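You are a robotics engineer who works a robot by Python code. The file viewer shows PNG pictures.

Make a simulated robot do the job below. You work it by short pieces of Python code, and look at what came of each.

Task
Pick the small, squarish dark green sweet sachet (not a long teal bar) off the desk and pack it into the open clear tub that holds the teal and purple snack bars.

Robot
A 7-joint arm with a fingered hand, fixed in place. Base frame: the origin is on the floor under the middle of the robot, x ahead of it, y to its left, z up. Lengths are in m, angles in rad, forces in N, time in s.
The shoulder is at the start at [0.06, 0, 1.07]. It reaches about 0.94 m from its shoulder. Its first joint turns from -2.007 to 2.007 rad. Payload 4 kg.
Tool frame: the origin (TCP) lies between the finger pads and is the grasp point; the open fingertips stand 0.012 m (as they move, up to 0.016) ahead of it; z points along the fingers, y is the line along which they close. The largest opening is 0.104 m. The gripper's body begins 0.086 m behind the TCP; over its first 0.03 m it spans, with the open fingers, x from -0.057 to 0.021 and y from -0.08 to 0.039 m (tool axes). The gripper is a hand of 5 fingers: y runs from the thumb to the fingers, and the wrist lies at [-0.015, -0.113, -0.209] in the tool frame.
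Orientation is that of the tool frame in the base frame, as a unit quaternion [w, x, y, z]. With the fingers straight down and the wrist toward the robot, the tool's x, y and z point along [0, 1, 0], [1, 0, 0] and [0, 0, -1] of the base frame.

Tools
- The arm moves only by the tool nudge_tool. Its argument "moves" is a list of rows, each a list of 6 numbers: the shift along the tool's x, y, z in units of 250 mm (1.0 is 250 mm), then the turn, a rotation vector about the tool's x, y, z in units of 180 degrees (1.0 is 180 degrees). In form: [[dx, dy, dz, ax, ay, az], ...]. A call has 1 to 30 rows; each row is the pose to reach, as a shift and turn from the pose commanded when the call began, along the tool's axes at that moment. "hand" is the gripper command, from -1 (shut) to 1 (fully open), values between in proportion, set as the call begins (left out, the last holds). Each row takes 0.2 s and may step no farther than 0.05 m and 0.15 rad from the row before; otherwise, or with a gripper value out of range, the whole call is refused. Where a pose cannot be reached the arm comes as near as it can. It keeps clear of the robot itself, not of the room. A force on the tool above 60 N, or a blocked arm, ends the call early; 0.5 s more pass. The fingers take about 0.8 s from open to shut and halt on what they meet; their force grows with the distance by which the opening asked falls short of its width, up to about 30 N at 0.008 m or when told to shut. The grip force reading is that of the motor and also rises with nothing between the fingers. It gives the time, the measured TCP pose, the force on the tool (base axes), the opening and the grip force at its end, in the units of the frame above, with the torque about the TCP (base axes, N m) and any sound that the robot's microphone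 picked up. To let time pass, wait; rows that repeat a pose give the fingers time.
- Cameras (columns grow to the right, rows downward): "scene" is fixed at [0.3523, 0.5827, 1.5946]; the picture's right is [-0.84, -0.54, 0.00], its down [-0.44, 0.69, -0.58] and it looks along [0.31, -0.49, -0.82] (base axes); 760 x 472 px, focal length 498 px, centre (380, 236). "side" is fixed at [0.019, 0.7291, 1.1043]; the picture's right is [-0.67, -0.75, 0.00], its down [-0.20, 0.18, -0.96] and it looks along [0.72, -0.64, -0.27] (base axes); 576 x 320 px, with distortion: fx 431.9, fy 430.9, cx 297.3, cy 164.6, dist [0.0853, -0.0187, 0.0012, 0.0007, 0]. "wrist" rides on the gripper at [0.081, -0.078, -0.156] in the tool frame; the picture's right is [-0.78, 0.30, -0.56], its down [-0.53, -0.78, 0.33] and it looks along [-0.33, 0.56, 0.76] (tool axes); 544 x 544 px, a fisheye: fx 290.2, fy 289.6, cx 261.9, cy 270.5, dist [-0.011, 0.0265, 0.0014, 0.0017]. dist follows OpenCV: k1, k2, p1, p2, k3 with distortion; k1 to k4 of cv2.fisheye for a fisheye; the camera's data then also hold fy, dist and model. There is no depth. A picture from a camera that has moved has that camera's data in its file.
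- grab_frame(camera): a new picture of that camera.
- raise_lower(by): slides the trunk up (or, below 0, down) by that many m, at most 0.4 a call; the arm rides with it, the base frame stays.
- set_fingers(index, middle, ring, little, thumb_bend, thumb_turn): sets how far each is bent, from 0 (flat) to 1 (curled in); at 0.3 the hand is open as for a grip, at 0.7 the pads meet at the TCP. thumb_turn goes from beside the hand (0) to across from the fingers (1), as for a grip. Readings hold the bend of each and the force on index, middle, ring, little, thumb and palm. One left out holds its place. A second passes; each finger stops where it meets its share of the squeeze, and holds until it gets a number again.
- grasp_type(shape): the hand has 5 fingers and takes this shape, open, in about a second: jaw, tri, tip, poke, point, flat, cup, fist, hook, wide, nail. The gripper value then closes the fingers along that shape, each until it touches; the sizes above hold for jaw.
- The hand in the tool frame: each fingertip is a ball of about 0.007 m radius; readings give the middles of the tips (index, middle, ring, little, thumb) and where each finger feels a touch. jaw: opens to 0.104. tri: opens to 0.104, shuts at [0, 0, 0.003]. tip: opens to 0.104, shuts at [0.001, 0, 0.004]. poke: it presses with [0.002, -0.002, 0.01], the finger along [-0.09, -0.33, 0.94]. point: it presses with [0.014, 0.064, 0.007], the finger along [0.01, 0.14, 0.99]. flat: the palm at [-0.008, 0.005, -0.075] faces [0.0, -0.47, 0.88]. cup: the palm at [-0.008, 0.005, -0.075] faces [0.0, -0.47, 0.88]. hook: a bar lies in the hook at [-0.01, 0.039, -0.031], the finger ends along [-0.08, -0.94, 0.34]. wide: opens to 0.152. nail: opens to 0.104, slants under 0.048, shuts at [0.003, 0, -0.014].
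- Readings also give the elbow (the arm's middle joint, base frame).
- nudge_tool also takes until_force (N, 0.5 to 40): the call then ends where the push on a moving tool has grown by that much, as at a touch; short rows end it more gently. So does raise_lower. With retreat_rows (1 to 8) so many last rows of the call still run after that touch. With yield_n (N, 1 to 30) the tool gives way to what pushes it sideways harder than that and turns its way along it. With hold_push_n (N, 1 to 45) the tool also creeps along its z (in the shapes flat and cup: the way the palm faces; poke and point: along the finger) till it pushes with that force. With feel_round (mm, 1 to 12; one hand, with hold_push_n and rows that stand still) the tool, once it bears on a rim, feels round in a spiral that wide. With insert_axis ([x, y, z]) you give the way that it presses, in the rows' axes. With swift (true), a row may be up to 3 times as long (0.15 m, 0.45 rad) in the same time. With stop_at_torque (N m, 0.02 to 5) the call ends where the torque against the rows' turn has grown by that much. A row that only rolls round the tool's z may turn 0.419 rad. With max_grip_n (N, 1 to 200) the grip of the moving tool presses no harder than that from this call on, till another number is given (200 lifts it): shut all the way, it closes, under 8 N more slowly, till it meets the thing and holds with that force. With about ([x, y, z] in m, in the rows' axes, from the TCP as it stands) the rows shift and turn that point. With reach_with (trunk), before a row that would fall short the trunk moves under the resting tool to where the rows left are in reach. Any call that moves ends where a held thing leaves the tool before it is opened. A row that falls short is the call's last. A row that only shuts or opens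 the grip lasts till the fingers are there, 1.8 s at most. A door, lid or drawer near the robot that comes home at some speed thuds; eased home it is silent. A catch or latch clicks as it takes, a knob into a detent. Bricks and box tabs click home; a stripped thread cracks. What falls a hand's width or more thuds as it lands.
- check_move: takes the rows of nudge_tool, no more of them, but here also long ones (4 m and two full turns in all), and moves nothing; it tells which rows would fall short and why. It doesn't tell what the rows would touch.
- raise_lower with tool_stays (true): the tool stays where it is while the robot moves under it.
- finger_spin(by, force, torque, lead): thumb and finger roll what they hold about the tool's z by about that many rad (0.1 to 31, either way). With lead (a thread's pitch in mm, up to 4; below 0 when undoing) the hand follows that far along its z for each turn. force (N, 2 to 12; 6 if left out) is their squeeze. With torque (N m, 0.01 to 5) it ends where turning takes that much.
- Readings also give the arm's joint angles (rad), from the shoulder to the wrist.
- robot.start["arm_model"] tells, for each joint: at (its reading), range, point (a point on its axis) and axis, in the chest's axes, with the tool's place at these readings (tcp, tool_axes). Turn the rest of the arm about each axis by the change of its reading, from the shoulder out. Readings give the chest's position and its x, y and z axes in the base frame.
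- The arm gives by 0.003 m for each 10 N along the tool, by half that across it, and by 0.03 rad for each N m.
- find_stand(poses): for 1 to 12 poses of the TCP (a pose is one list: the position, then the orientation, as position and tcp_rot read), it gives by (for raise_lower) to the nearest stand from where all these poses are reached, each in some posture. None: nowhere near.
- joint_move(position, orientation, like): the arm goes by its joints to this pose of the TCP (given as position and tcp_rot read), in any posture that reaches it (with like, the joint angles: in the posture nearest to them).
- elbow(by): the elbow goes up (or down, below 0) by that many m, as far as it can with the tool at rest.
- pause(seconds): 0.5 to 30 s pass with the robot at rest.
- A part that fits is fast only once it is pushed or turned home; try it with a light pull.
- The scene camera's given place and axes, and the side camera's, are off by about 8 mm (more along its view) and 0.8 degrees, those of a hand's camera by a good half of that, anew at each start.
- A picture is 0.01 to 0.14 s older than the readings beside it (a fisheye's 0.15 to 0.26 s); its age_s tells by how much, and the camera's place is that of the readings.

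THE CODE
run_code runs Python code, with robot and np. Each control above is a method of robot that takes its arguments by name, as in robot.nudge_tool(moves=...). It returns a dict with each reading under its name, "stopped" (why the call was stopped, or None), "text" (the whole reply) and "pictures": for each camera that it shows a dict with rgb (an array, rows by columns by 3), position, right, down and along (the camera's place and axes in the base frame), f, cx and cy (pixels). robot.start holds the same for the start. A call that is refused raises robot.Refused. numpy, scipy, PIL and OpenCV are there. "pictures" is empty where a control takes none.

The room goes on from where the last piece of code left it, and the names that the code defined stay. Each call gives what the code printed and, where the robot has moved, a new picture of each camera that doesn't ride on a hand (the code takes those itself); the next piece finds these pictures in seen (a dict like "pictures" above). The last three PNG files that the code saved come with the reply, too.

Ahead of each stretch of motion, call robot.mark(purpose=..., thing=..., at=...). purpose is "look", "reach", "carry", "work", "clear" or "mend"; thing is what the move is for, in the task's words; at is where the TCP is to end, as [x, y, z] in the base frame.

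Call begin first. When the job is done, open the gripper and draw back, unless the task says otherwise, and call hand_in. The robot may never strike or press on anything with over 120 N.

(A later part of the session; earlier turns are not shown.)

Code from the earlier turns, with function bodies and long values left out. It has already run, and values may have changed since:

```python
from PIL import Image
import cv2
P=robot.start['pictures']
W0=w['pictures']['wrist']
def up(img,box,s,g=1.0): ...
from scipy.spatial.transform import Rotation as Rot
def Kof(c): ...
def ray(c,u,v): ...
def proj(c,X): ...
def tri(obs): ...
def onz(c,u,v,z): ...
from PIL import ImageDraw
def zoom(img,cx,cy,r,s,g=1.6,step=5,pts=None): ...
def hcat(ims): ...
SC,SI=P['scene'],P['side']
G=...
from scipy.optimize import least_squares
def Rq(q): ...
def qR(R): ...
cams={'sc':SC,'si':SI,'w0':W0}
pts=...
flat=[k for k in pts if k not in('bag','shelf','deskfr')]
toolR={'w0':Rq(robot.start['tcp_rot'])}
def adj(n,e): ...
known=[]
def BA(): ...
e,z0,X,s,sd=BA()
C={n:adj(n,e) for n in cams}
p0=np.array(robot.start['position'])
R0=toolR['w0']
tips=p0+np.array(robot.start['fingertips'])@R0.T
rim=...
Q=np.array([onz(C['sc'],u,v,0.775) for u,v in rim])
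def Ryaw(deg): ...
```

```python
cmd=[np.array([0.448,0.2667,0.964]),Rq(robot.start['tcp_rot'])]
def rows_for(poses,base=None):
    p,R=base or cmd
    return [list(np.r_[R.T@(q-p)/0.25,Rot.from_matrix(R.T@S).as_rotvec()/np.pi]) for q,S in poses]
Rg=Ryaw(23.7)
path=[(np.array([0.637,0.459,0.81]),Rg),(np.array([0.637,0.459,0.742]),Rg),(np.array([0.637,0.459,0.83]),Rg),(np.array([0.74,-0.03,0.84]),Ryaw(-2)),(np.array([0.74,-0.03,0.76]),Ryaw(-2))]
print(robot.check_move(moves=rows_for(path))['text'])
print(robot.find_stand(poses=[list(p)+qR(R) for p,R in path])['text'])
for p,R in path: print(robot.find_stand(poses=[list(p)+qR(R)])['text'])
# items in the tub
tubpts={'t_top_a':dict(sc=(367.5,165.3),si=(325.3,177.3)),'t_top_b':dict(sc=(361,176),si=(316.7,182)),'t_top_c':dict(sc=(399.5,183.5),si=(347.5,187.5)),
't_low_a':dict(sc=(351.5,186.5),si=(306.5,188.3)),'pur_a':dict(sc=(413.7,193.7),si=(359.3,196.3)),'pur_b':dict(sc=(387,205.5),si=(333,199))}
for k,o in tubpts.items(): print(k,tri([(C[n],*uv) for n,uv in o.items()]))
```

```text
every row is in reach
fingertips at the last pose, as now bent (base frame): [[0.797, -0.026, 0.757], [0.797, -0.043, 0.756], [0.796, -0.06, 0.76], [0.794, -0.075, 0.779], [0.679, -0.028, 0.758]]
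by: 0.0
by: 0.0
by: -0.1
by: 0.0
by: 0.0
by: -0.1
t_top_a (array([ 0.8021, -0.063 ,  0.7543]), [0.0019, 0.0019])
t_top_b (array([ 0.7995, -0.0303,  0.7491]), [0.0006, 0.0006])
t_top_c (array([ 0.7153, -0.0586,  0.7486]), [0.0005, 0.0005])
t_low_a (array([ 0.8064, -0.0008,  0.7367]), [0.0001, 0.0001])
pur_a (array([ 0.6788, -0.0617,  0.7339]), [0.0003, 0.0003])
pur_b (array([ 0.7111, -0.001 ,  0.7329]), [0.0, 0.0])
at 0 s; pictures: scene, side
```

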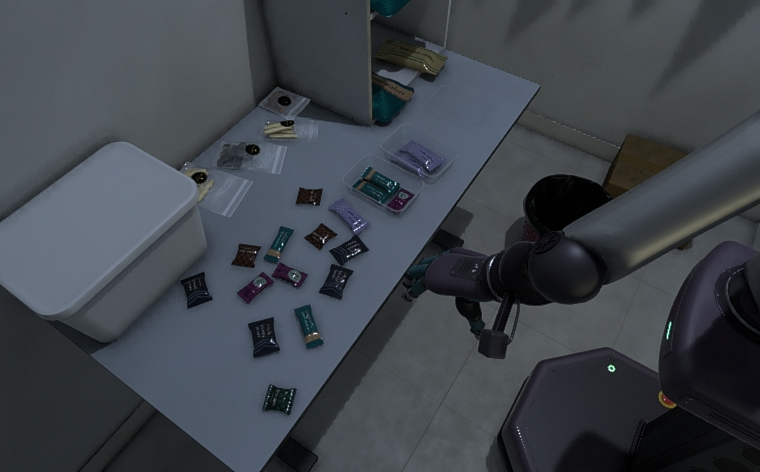

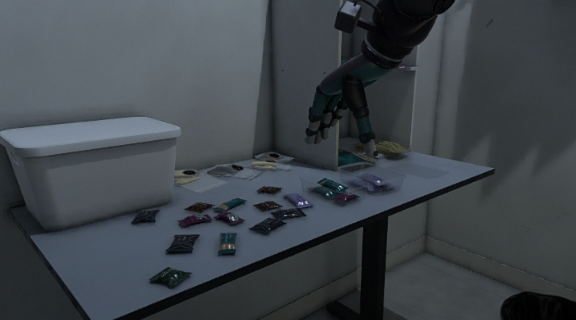

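```python
from scipy.spatial.transform import Slerp
def go(poses,**kw):
    r=robot.nudge_tool(moves=rows_for(poses),**kw)
    if r['stopped']: cmd[0],cmd[1]=np.array(r['position']),Rq(r['tcp_rot'])
    else: cmd[0],cmd[1]=poses[-1][0].copy(),poses[-1][1].copy()
    return r
def bez(ctrl,R1,n,R0=None,ease=True):
    from math import comb
    ctrl=np.array(ctrl);m=len(ctrl)-1
    t=np.linspace(0,1,400);B=sum(comb(m,i)*((1-t)**(m-i)*t**i)[:,None]*ctrl[i] for i in range(m+1))
    L=np.r_[0,np.cumsum(np.linalg.norm(np.diff(B,axis=0),axis=1))];L/=L[-1]
    sl=Slerp([0,1],Rot.from_matrix([cmd[1] if R0 is None else R0,R1]))
    u=np.arange(1,n+1)/n
    if ease: u=0.3*u+0.7*(3*u**2-2*u**3)
    u=np.clip(u,0,1)
    return [(np.array([np.interp(a,L,B[:,j]) for j in range(3)]),sl(a).as_matrix()) for a in u]
def hv(w): return 2*w/0.104-1
robot.mark(purpose='reach',thing='dark green sweet sachet',at=[0.637,0.459,0.742])
r=robot.grasp_type(shape='tri');print(r['text'])
ps=bez([cmd[0],[0.62,0.442,0.91],[0.637,0.459,0.785]],Rg,11)
r=go(ps,hand=hv(0.070));print(r['text'])
W1=robot.grab_frame(camera='wrist')['pictures']['wrist'];r1=r
up(W1['rgb'],(0,0,544,544),2,1.3).save('c.png')
```

```text
time_s: 0.9
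position: [0.4467, 0.2673, 0.9637]
tcp_rot: [0.0, 0.707, 0.707, -0.001]
force: [0.4, 0.3, 0.3]
torque: [-0.03, -0.01, 0.02]
width: 0.1019
finger_force: 0.0
shape: tri
bend: [0.31, 0.3, 0.92, 0.92, 0.3, 0.97]
finger forces: [0.0, 0.1, 0.1, 0.0, 0.1, 0.1]
fingertips: [[0.0096, 0.0572, 0.0029], [-0.0089, 0.0587, 0.0043], [-0.0248, -0.0067, -0.0497], [-0.0356, -0.0089, -0.0561], [0.0, -0.0589, 0.0021]]
joint angles: [-0.518, 0.319, 0.264, 1.974, 2.119, -0.6, -1.593]
elbow: [0.1565, 0.0513, 1.4041]
trunk travel left (down, up): [-0.65, 0.34]
chest position: [0.0007, 0.0022, 1.0702]
chest axes: [[1.0, 0.0, -0.0009], [0.0, 1.0, -0.0013], [0.0009, 0.0013, 1.0]]
time_s: 4.7
position: [0.6363, 0.4593, 0.7845]
tcp_rot: [0.001, 0.547, 0.837, -0.001]
force: [0.8, -0.3, 0.0]
torque: [0.02, -0.01, 0.01]
width: 0.0698
finger_force: 0.1
shape: tri
bend: [0.43, 0.43, 0.95, 0.96, 0.43, 0.99]
finger forces: [0.0, 0.0, 0.0, 0.0, 0.1, 0.0]
fingertips: [[0.009, 0.0422, 0.0043], [-0.0081, 0.042, 0.0035], [-0.0244, -0.007, -0.0546], [-0.0356, -0.0077, -0.062], [-0.0004, -0.043, 0.0037]]
joint angles: [-0.518, 1.26, 0.407, 0.934, 2.068, -0.517, -2.19]
elbow: [0.3489, 0.1628, 1.1808]
joints allow a turn about the tool's z of: [0.873, -0.349]
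trunk travel left (down, up): [-0.65, 0.34]
chest position: [0.002, 0.0016, 1.0706]
chest axes: [[1.0, 0.0, -0.0019], [0.0, 1.0, -0.002], [0.0019, 0.002, 1.0]]
at 5 s; pictures: scene, side, c.png
```

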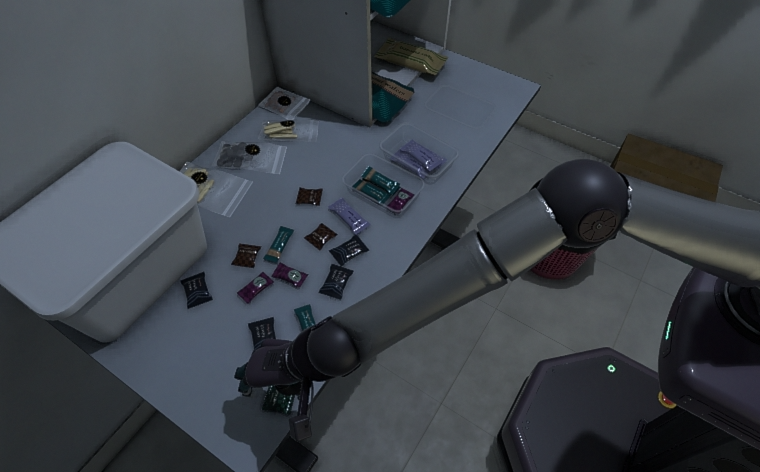

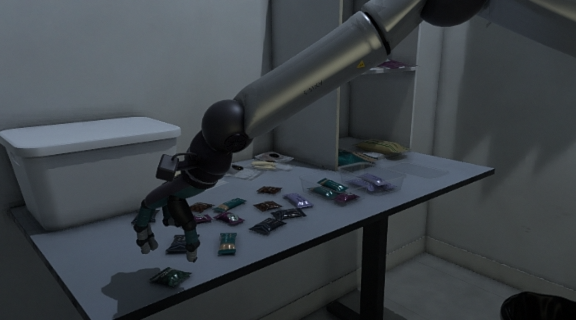

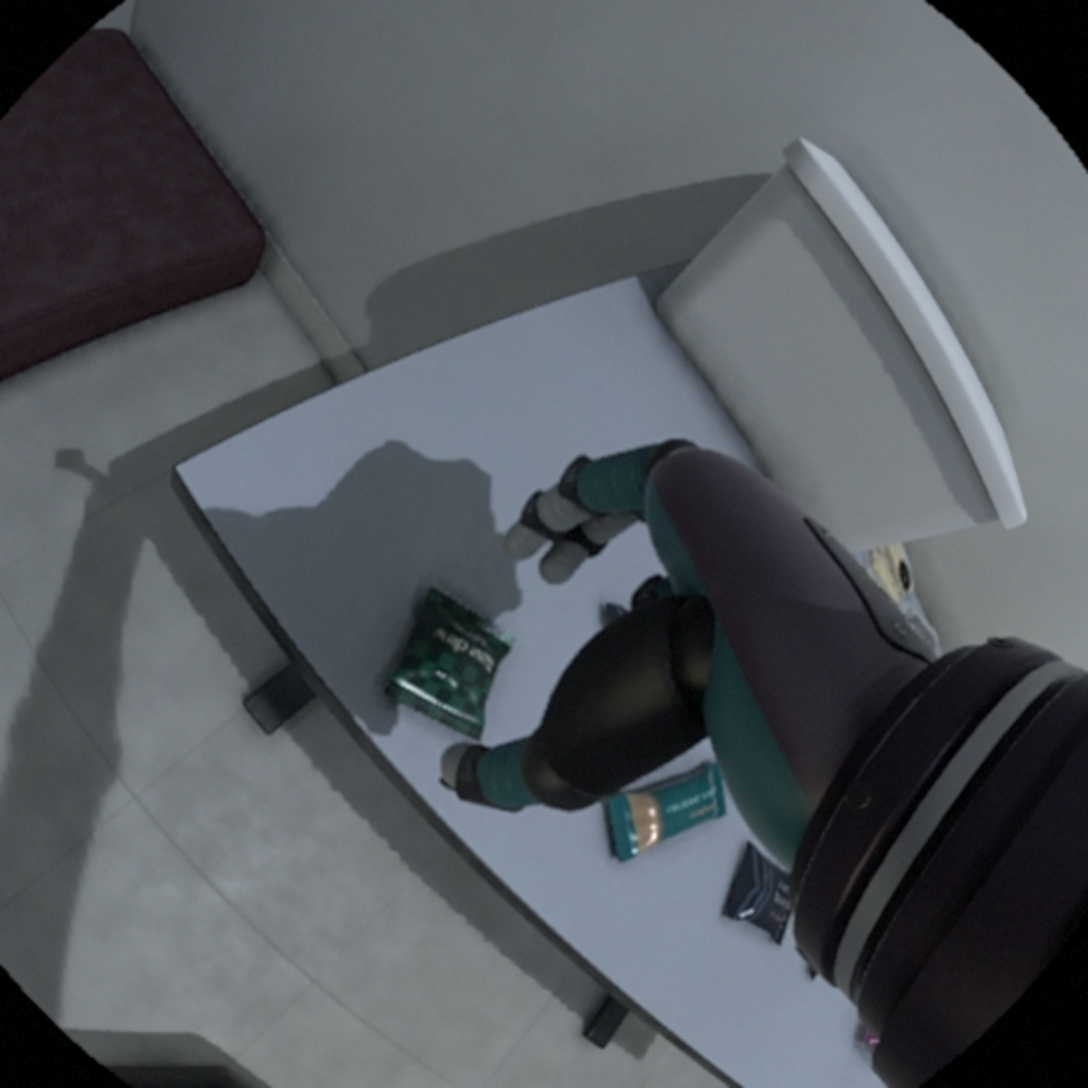

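```python
g=robot.grab_frame(camera='wrist');W1=g['pictures']['wrist']
S1=seen['side'];SC1=seen['scene']
cams['w1']=W1;toolR['w1']=Rq(r1['tcp_rot'])
C={n:adj(n,e) for n in cams}
p1=np.array(r1['position']);tips=p1+np.array(r1['fingertips'])@toolR['w1'].T
Gc=np.array([X[k] for k in('gA','gB','gC','gD')])
print(proj(C['w1'],Gc))
hcat([zoom(W1['rgb'],225,331,45,9,g=2.2,step=5,pts=proj(C['w1'],Gc)),zoom(W1['rgb'],335,410,45,8,g=1.8,step=5,pts=proj(C['w1'],np.array([X[k] for k in('t1a','t1b','t1c','t1d')])))]).save('a.png')
hcat([zoom(S1['rgb'],168,255,40,10,g=2.2,step=5,pts=proj(C['si'],tips)),zoom(W1['rgb'],255,325,85,4,g=2.2,step=10,pts=proj(C['w1'],tips))]).save('b.png')
hcat([zoom(W1['rgb'],90,235,20,10,g=1.8),zoom(W0['rgb'],45,162,20,10,g=1.8),zoom(W1['rgb'],319,139,20,10,g=1.8),zoom(W0['rgb'],169,73,20,10,g=1.8)]).save('c.png')
```

```text
[[258.5372 322.2032]
 [240.2244 372.7429]
 [193.257  348.1057]
 [215.4011 296.0677]]
at 5 s; pictures: a.png, b.png, c.png
```

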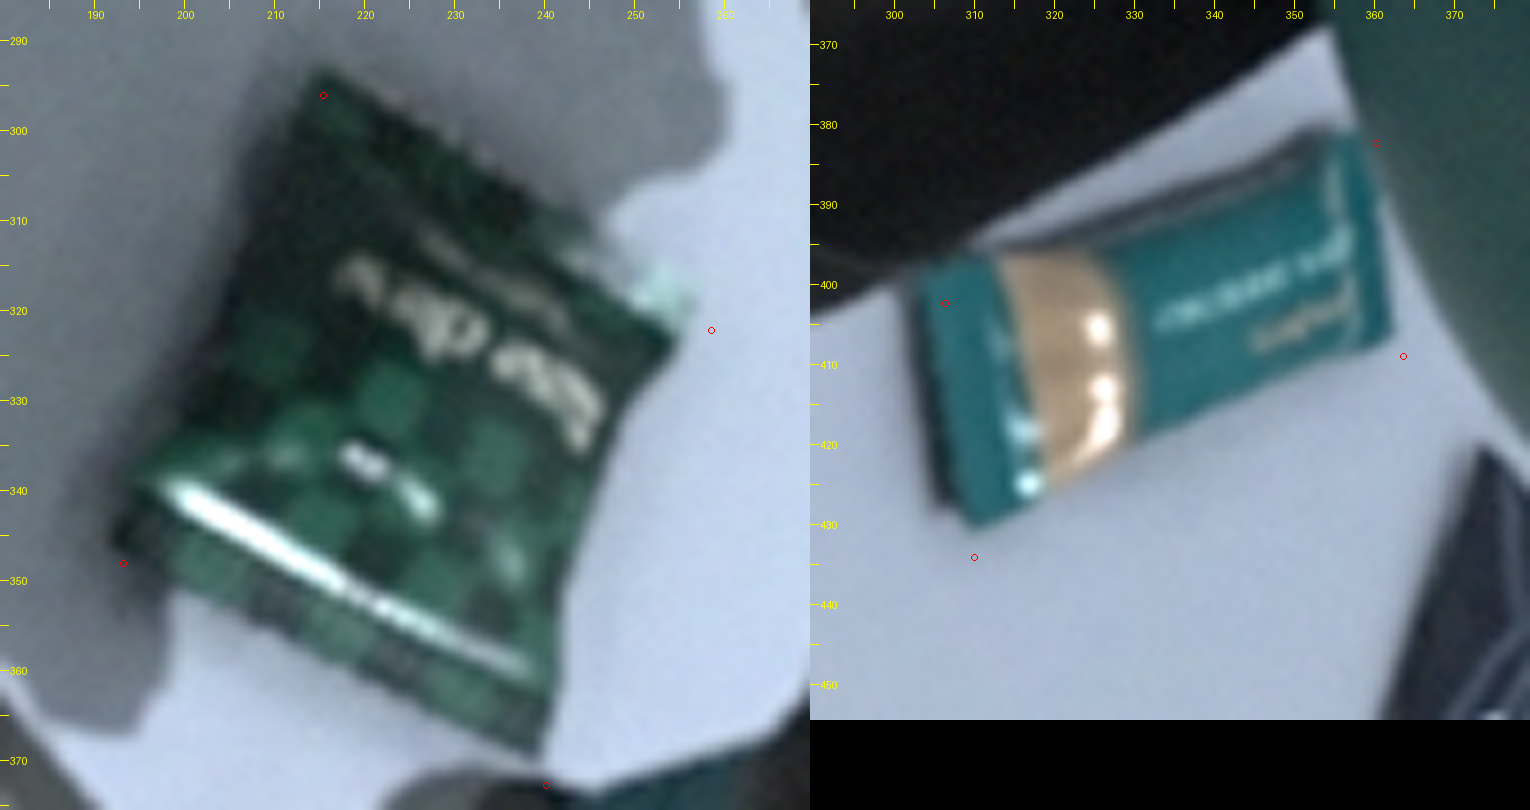

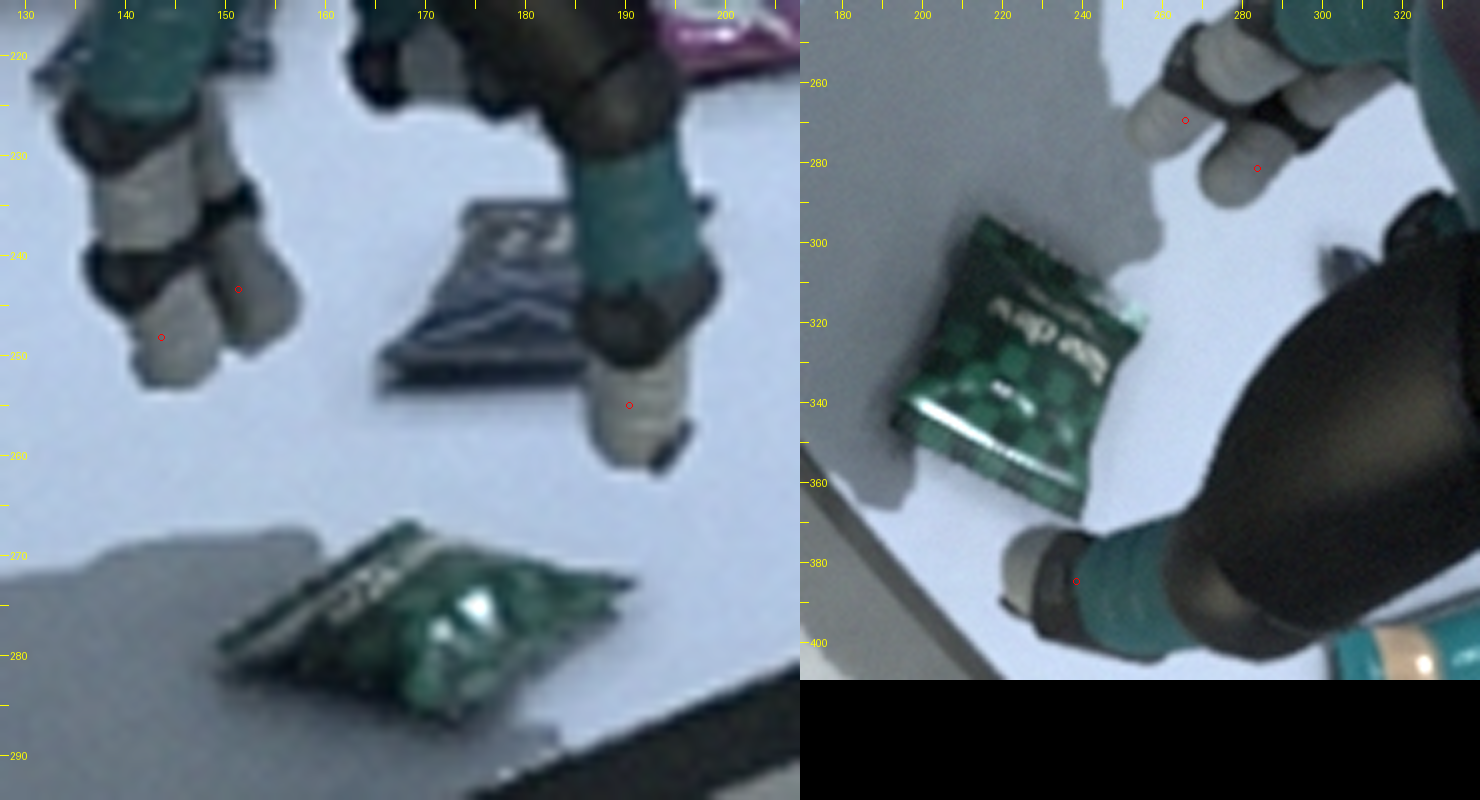

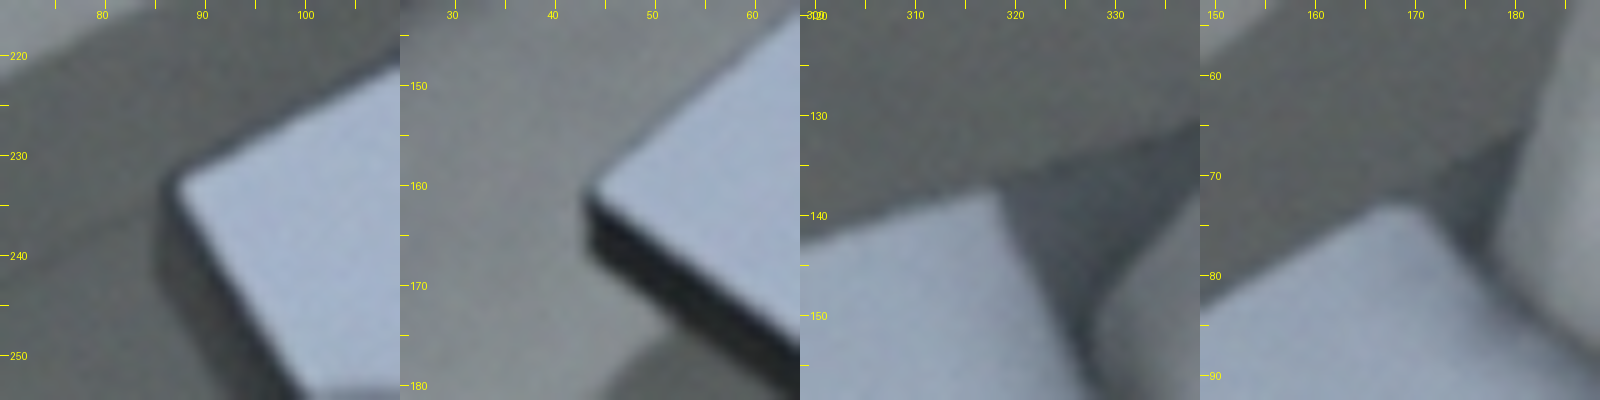

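```python
pts['gA']['w1']=(256.8,318.5);pts['gB']['w1']=(239.5,370);pts['gC']['w1']=(191.5,346);pts['gD']['w1']=(215,292.7)
pts['t1b']['w1']=(362.7,406.3);pts['t1c']['w1']=(309.7,431);pts['t1d']['w1']=(303.7,397.5)
pts['deskc']=dict(w0=(43.3,160.7),w1=(86.8,232.7))
e,z0,X,s,sd=BA()
print(e.reshape(-1,3),z0,np.sqrt(np.mean(s.fun**2)))
for k in ['gA','gB','gC','gD','t1b','t1c','bag','shelf','deskc','deskfr']:print(k,X[k],sd[k])
Gc=np.array([X[k] for k in('gA','gB','gC','gD')]);cen=Gc.mean(0)
d=(Gc[0]-Gc[1]+Gc[3]-Gc[2])/2;d2=(Gc[3]-Gc[0]+Gc[2]-Gc[1])/2
print(cen,np.linalg.norm(d),np.degrees(np.arctan2(d[1],d[0])),np.linalg.norm(d2),np.degrees(np.arctan2(d2[1],d2[0]))-90)
C={n:adj(n,e) for n in cams}
print(proj(C['si'],tips),proj(C['w1'],tips))
hcat([zoom(S1['rgb'],168,255,40,10,g=2.2,step=5,pts=proj(C['si'],np.r_[tips,Gc])),zoom(W1['rgb'],255,325,85,4,g=2.2,step=10,pts=proj(C['w1'],np.r_[tips,Gc]))]).save('b.png')
```

```text
[[-0.0022  0.008   0.005 ]
 [-0.0012  0.004   0.0104]
 [ 0.0012  0.0011 -0.0042]
 [ 0.0043 -0.0025  0.0023]
 [-0.0004 -0.0018  0.0001]
 [-0.0024  0.0021  0.0011]] 0.731156068597739 0.4567300611358306
gA [0.6702 0.451  0.7315] [0.0038 0.0028 0.0035]
gB [0.6257 0.431  0.7312] [0.0036 0.0028 0.0035]
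gC [0.6074 0.4719 0.7314] [0.0034 0.0026 0.0037]
gD [0.6525 0.492  0.7313] [0.0037 0.0026 0.0035]
t1b [0.7083 0.287  0.7307] [0.0041 0.0034 0.0034]
t1c [0.6365 0.337  0.7324] [0.0037 0.0031 0.0034]
bag [0.9885 0.2124 0.7264] [0.0068 0.0048 0.0047]
shelf [ 0.8918 -0.2008  0.7253] [0.0079 0.0082 0.0059]
deskc [0.5939 0.5926 0.7222] [0.0035 0.0028 0.0055]
deskfr [ 0.5962 -0.6048  0.7129] [0.0077 0.0147 0.0083]
[0.6389 0.4615 0.7313] 0.04909281557426527 24.114596490658503 0.04476510088710754 23.74763799002058
[[145.5279 246.3812]
 [153.1579 241.6178]
 [180.8541 209.9445]
 [185.362  203.4494]
 [191.9656 253.1149]] [[266.9395 268.9956]
 [284.9238 280.9095]
 [349.0212 334.0244]
 [371.0371 340.7521]
 [239.9102 383.8647]]
at 5 s; pictures: b.png
```

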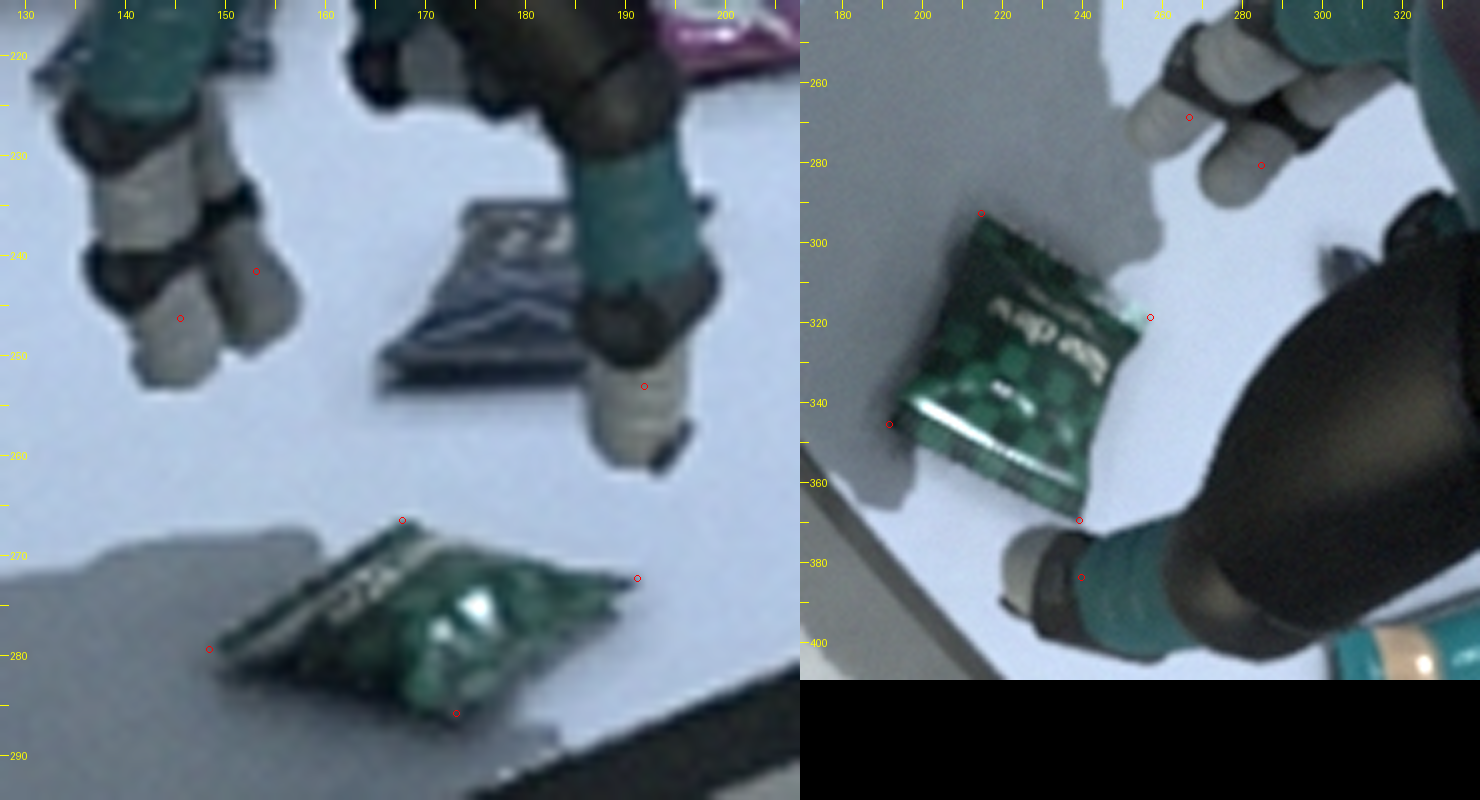

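```python
Rg=Ryaw(24.0)
gx,gy=0.6390,0.4612
robot.mark(purpose='reach',thing='dark green sweet sachet',at=[gx,gy,0.738])
ps=[(np.array([gx,gy,z]),Rg) for z in (0.772,0.760,0.752,0.747,0.744,0.741,0.738,0.735,0.732,0.729)]
r=go(ps,until_force=2.5);print(r['text']);r2=r
W2=robot.grab_frame(camera='wrist')['pictures']['wrist']
S2=robot.grab_frame(camera='side')['pictures']['side']
hcat([zoom(S2['rgb'],170,270,40,9,g=2.2,step=5),zoom(W2['rgb'],255,325,90,4,g=2.2,step=10)]).save('b.png')
```

```text
time_s: 7.7
position: [0.6392, 0.4617, 0.7409]
tcp_rot: [0.002, 0.544, 0.839, -0.001]
force: [0.1, -0.6, 1.0]
torque: [-0.02, -0.04, 0.02]
width: 0.0698
finger_force: 0.1
shape: tri
bend: [0.43, 0.43, 0.95, 0.96, 0.43, 0.99]
finger forces: [0.0, 1.8, 0.0, 0.1, 0.0, 0.0]
fingertips: [[0.009, 0.0422, 0.0043], [-0.0081, 0.042, 0.0035], [-0.0244, -0.007, -0.0546], [-0.0356, -0.0077, -0.062], [-0.0004, -0.043, 0.0037]]
touch: [-, [-0.0113, 0.0431, 0.0125], -, -, -]
joint angles: [-0.531, 1.356, 0.398, 0.867, 2.028, -0.48, -2.169]
elbow: [0.3557, 0.1714, 1.1461]
joints allow a turn about the tool's z of: [0.873, -0.349]
trunk travel left (down, up): [-0.651, 0.339]
chest position: [0.0018, 0.0014, 1.0706]
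chest axes: [[1.0, 0.0, -0.0018], [0.0, 1.0, -0.0019], [0.0018, 0.0019, 1.0]]
stopped in row 9: the force on the tool changed by as much as was asked; the commanded pose now lies on the row's line, as far along as the tool got
at 8 s; pictures: scene, side, b.png
```

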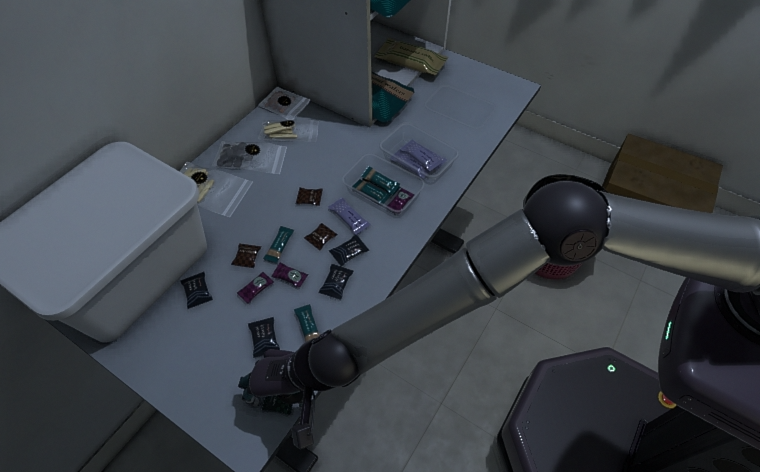

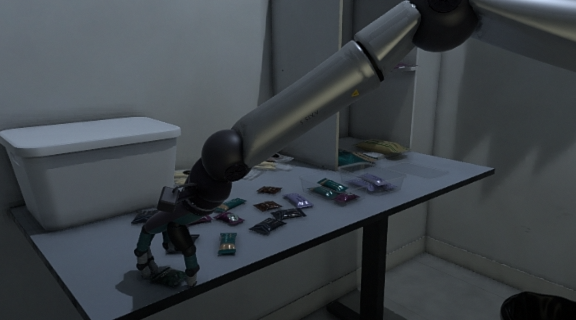

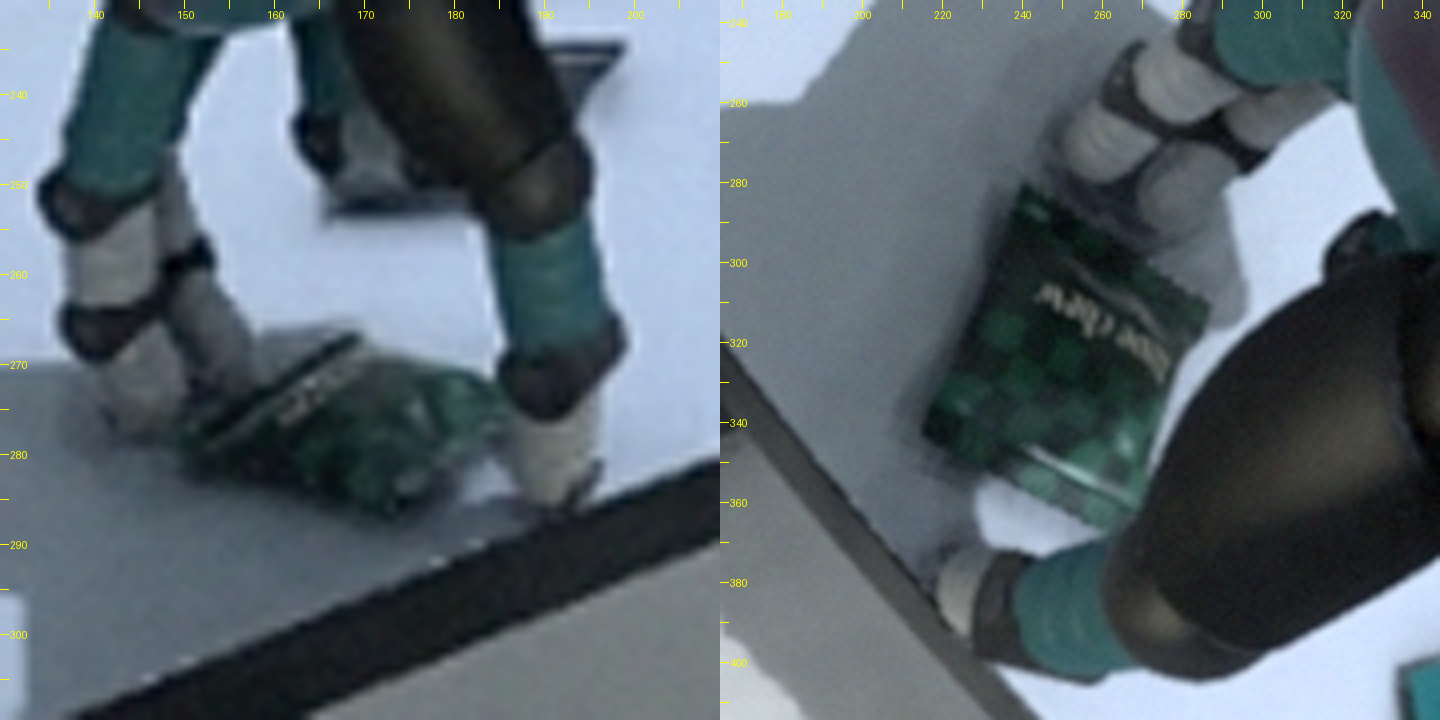

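```python
cmd[0]=np.array([gx,gy,0.7409]);cmd[1]=Rg
robot.mark(purpose='reach',thing='dark green sweet sachet',at=[gx,gy,0.741])
r=go([(np.array([gx,gy,0.7410]),Rg)],hand=-1,max_grip_n=6);print(r['text']);r3=r
W3=robot.grab_frame(camera='wrist')['pictures']['wrist']
S3=robot.grab_frame(camera='side')['pictures']['side']
hcat([zoom(S3['rgb'],170,270,40,9,g=2.2,step=5),zoom(W3['rgb'],255,325,90,4,g=2.2,step=10)]).save('b.png')
```

```text
time_s: 9.4
position: [0.6362, 0.4623, 0.7418]
tcp_rot: [0.001, 0.544, 0.839, -0.001]
force: [0.6, 0.6, 1.4]
torque: [0.0, 0.02, 0.02]
width: 0.0255
finger_force: 0.0
shape: tri
bend: [0.62, 0.61, 0.95, 0.96, 0.58, 1.0]
finger forces: [0.2, 0.0, 0.0, 0.0, 0.1, 0.0]
fingertips: [[0.0096, 0.0159, 0.0035], [-0.0092, 0.0198, 0.0038], [-0.0244, -0.007, -0.0546], [-0.0356, -0.0077, -0.062], [0.0007, -0.0238, 0.0024]]
joint angles: [-0.529, 1.354, 0.4, 0.873, 2.028, -0.48, -2.169]
elbow: [0.3564, 0.1719, 1.1444]
joints allow a turn about the tool's z of: [0.873, -0.349]
trunk travel left (down, up): [-0.651, 0.339]
chest position: [0.002, 0.0015, 1.0707]
chest axes: [[1.0, 0.0, -0.0019], [0.0, 1.0, -0.002], [0.0019, 0.002, 1.0]]
at 10 s; pictures: scene, side, b.png
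```

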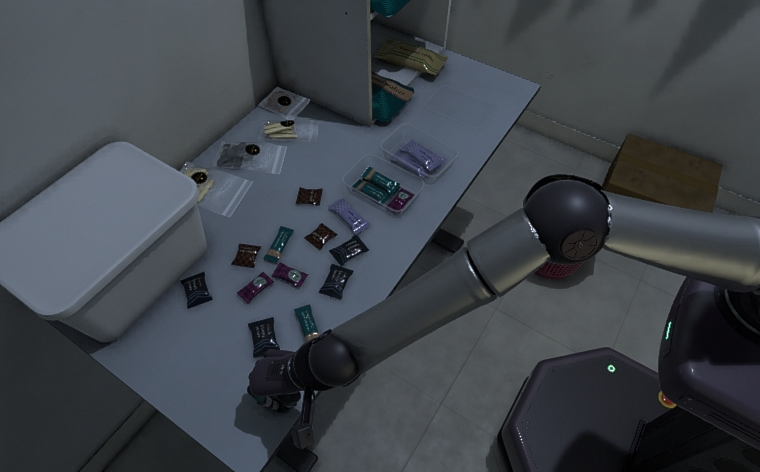

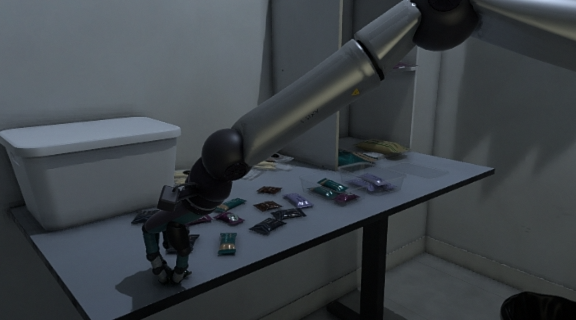

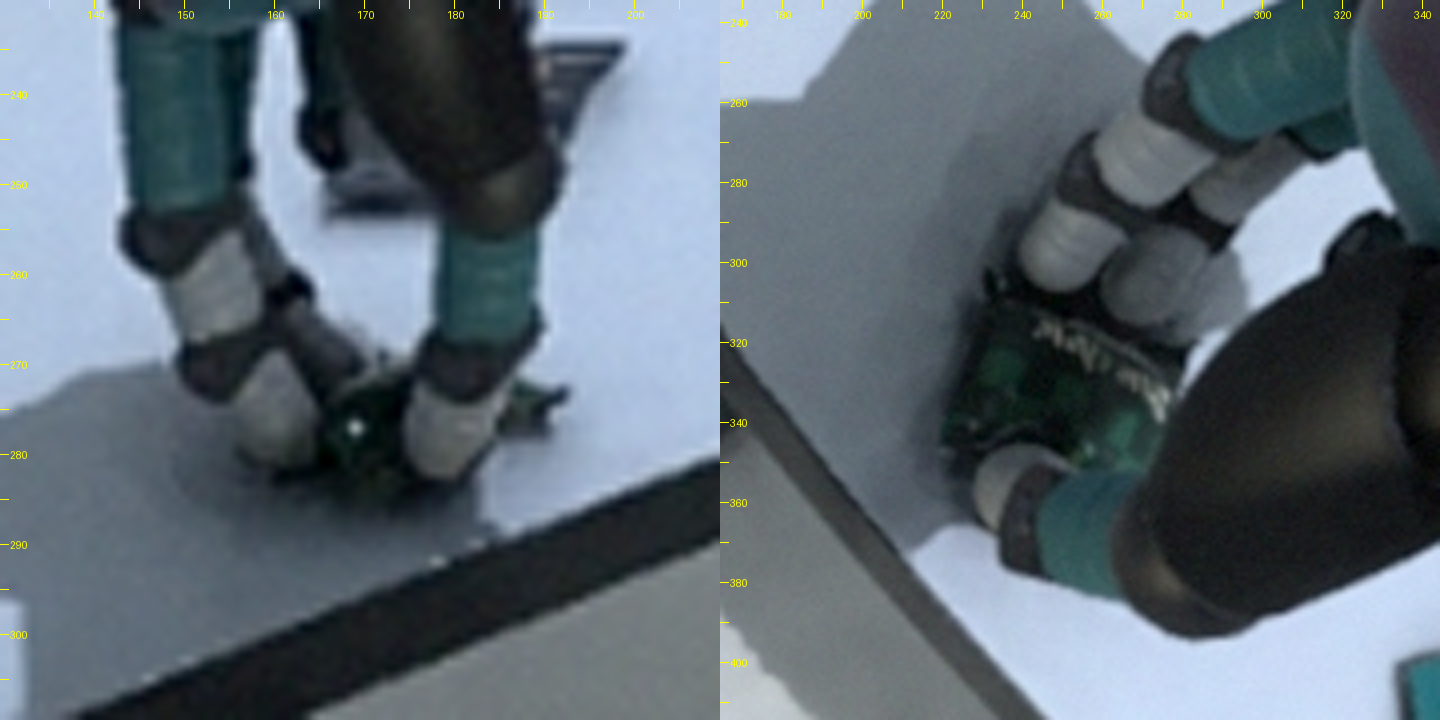

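```python
r=robot.pause(seconds=0.5);print(r['text']);r3=r
W3=robot.grab_frame(camera='wrist')['pictures']['wrist']
S3=robot.grab_frame(camera='side')['pictures']['side']
hcat([zoom(S3['rgb'],170,270,30,12,g=2.6,step=5),zoom(W3['rgb'],255,330,60,6,g=3,step=10)]).save('b.png')
```

```text
time_s: 11.2
position: [0.6382, 0.462, 0.7434]
tcp_rot: [0.001, 0.543, 0.84, -0.002]
force: [-0.4, 1.1, 2.3]
mean force: [-0.63, 1.15, 3.11]
torque: [-0.02, 0.03, -0.03]
width: 0.0
finger_force: 5.6
shape: tri
bend: [0.7, 0.71, 0.99, 1.0, 0.7, 1.0]
finger forces: [0.1, 0.0, 0.1, 0.0, 0.0, 0.0]
fingertips: [[0.0096, 0.0007, 0.0044], [-0.0093, 0.0031, 0.0037], [-0.024, -0.007, -0.0631], [-0.0361, -0.0075, -0.0672], [-0.0009, -0.0126, 0.0045]]
joint angles: [-0.529, 1.353, 0.401, 0.871, 2.03, -0.483, -2.173]
elbow: [0.3547, 0.171, 1.1474]
trunk travel left (down, up): [-0.651, 0.339]
chest position: [0.0017, 0.0015, 1.0707]
chest axes: [[1.0, 0.0, -0.0017], [0.0, 1.0, -0.002], [0.0017, 0.002, 1.0]]
at 11 s; pictures: scene, side, b.png
```

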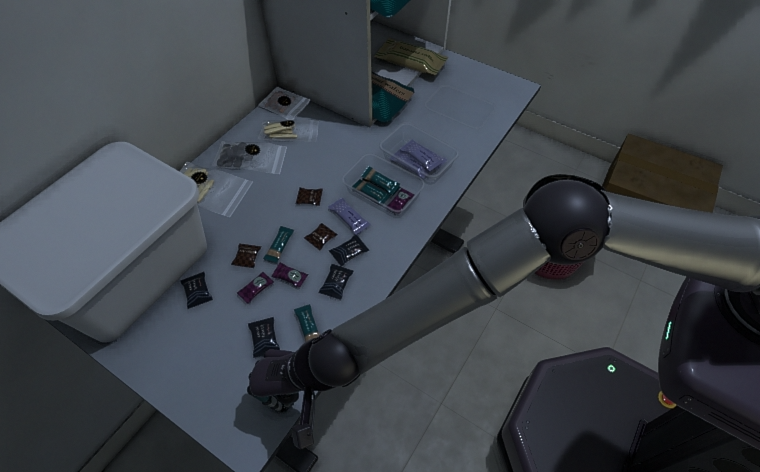

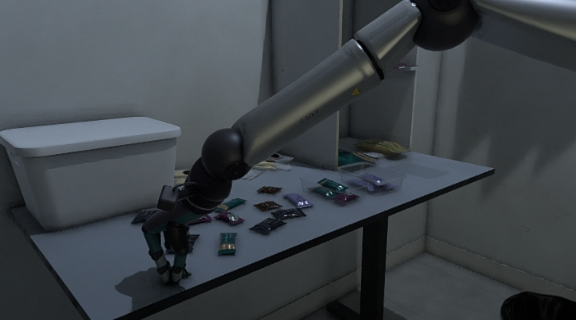

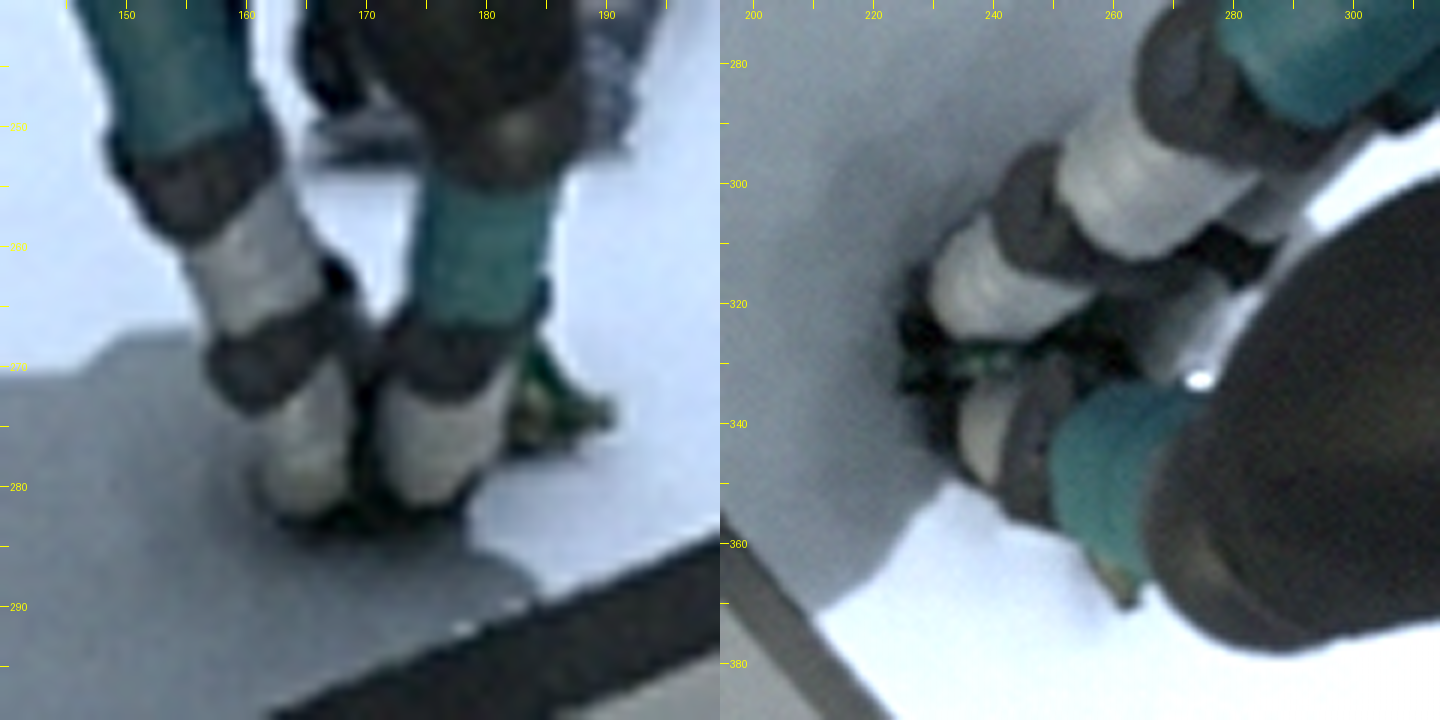

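```python
robot.mark(purpose='carry',thing='dark green sweet sachet',at=[0.745,-0.02,0.775])
ps=[(np.array([gx,gy,z]),Rg) for z in (0.748,0.756,0.766,0.778,0.790)]
r=go(ps);print(r['text']);r4=r
W4=robot.grab_frame(camera='wrist')['pictures']['wrist']
S4=robot.grab_frame(camera='side')['pictures']['side']
hcat([zoom(S4['rgb'],170,260,36,10,g=2.6,step=5),zoom(W4['rgb'],255,330,60,6,g=2.5,step=10)]).save('b.png')
```

```text
time_s: 12.9
position: [0.6383, 0.4614, 0.7904]
tcp_rot: [0.002, 0.543, 0.84, -0.002]
force: [-0.1, 0.0, -0.2]
torque: [0.05, 0.02, 0.01]
width: 0.0
finger_force: 5.3
shape: tri
bend: [0.7, 0.71, 1.0, 1.0, 0.7, 1.0]
finger forces: [0.0, 0.0, 0.0, 0.0, 0.1, 0.1]
fingertips: [[0.0086, -0.0001, 0.0035], [-0.008, 0.0025, 0.0046], [-0.0249, -0.0032, -0.0656], [-0.0372, -0.0055, -0.0698], [-0.001, -0.0114, 0.0036]]
joint angles: [-0.497, 1.262, 0.456, 0.925, 2.04, -0.541, -2.21]
elbow: [0.3529, 0.1607, 1.1784]
joints allow a turn about the tool's z of: [0.873, -0.349]
trunk travel left (down, up): [-0.651, 0.339]
chest position: [0.002, 0.0016, 1.0706]
chest axes: [[1.0, 0.0, -0.002], [0.0, 1.0, -0.002], [0.002, 0.002, 1.0]]
at 13 s; pictures: scene, side, b.png
```

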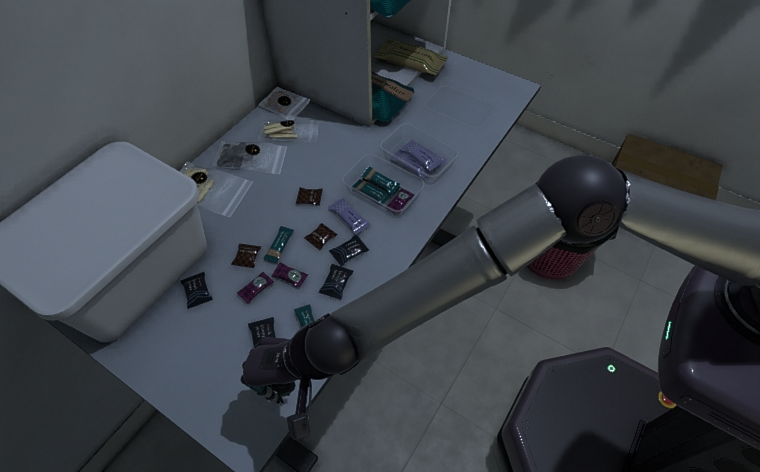

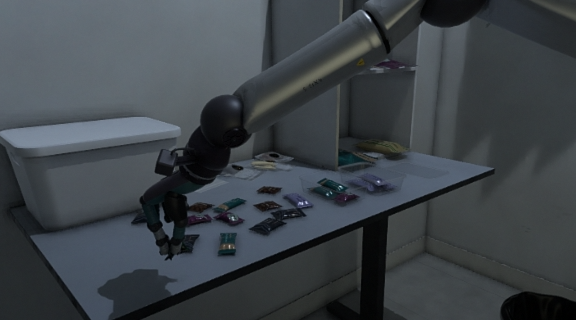

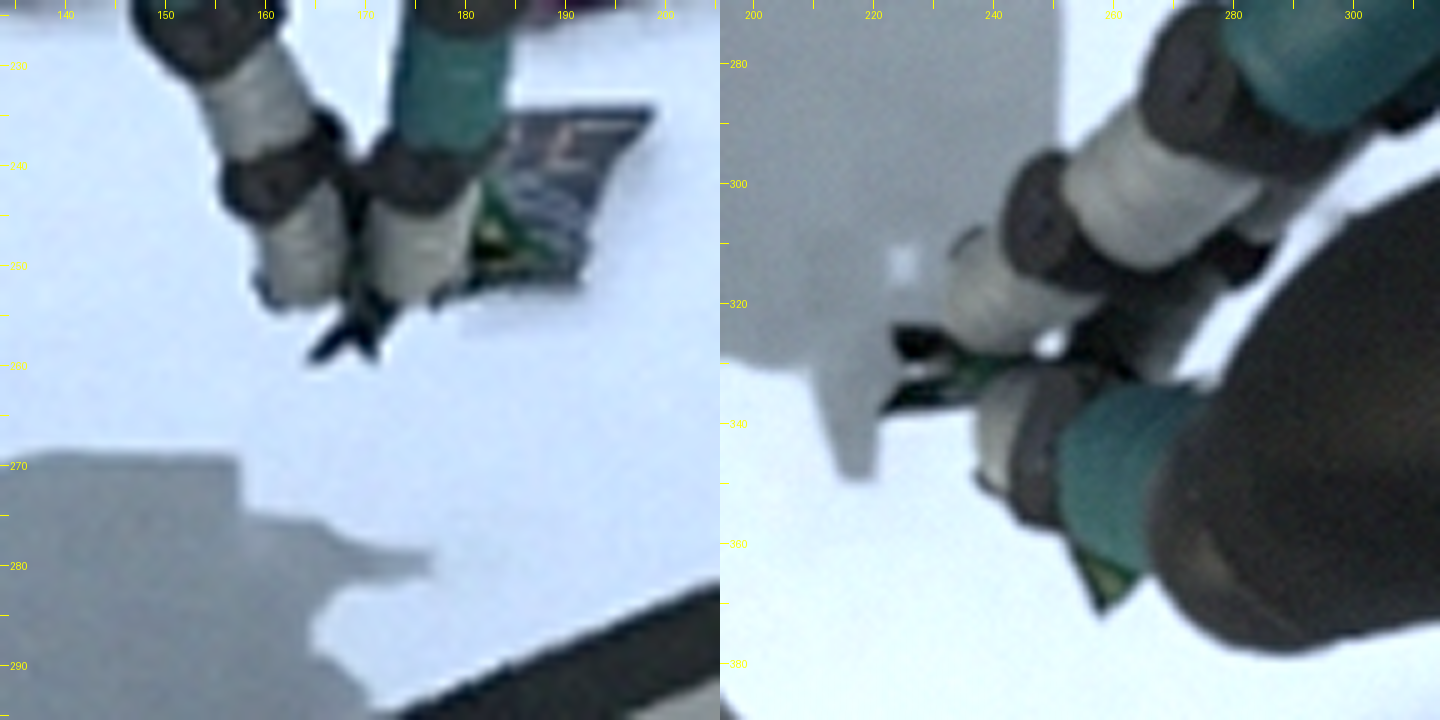

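```python
Rt=Ryaw(-2.0)
robot.mark(purpose='carry',thing='dark green sweet sachet',at=[0.745,-0.006,0.77])
ps=bez([cmd[0],[0.65,0.41,0.85],[0.735,0.04,0.865],[0.745,-0.006,0.815]],Rt,16)
print(np.array([p for p,_ in ps]))
r=go(ps);print(r['text']);r5=r
W5=robot.grab_frame(camera='wrist')['pictures']['wrist']
S5=robot.grab_frame(camera='side')['pictures']['side']
SC5=robot.grab_frame(camera='scene')['pictures']['scene']
up(W5['rgb'],(100,170,420,490),3.5,1.5).save('a.png')
hcat([zoom(S5['rgb'],330,170,45,8,g=2,step=10),zoom(SC5['rgb'],385,175,60,6,g=2,step=10)]).save('b.png')
```

```text
[[ 0.6411  0.4515  0.7985]
 [ 0.645   0.434   0.8079]
 [ 0.6505  0.4099  0.8168]
 [ 0.6572  0.3803  0.8247]
 [ 0.6649  0.3464  0.8313]
 [ 0.6733  0.3093  0.8367]
 [ 0.6823  0.27    0.8408]
 [ 0.6915  0.2297  0.8436]
 [ 0.7007  0.1892  0.8449]
 [ 0.7097  0.1498  0.8449]
 [ 0.7182  0.1123  0.8434]
 [ 0.7261  0.0779  0.8405]
 [ 0.7329  0.0477  0.836 ]
 [ 0.7386  0.0227  0.83  ]
 [ 0.7427  0.0044  0.8226]
 [ 0.745  -0.006   0.815 ]]
time_s: 17.0
position: [0.7441, -0.0058, 0.8157]
tcp_rot: [0.0, 0.719, 0.695, 0.003]
force: [-1.0, 0.0, -0.5]
torque: [0.02, 0.03, -0.04]
width: 0.0
finger_force: 5.7
shape: tri
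bend: [0.71, 0.7, 1.0, 1.0, 0.7, 1.0]
finger forces: [0.0, 0.1, 0.0, 0.1, 0.0, 0.0]
fingertips: [[0.0086, -0.0001, 0.0035], [-0.0074, 0.0031, 0.0056], [-0.0249, -0.0032, -0.0656], [-0.0372, -0.0055, -0.0698], [-0.0032, -0.0111, 0.0031]]
joint angles: [0.284, 1.075, 0.438, 1.246, 2.128, -0.333, -2.412]
elbow: [0.3542, -0.0869, 1.238]
joints allow a turn about the tool's z of: [1.571, -0.349]
trunk travel left (down, up): [-0.651, 0.339]
chest position: [0.0016, 0.0001, 1.0708]
chest axes: [[1.0, 0.0, -0.0022], [0.0, 1.0, -0.0003], [0.0022, 0.0003, 1.0]]
at 18 s; pictures: scene, side, a.png, b.png
```

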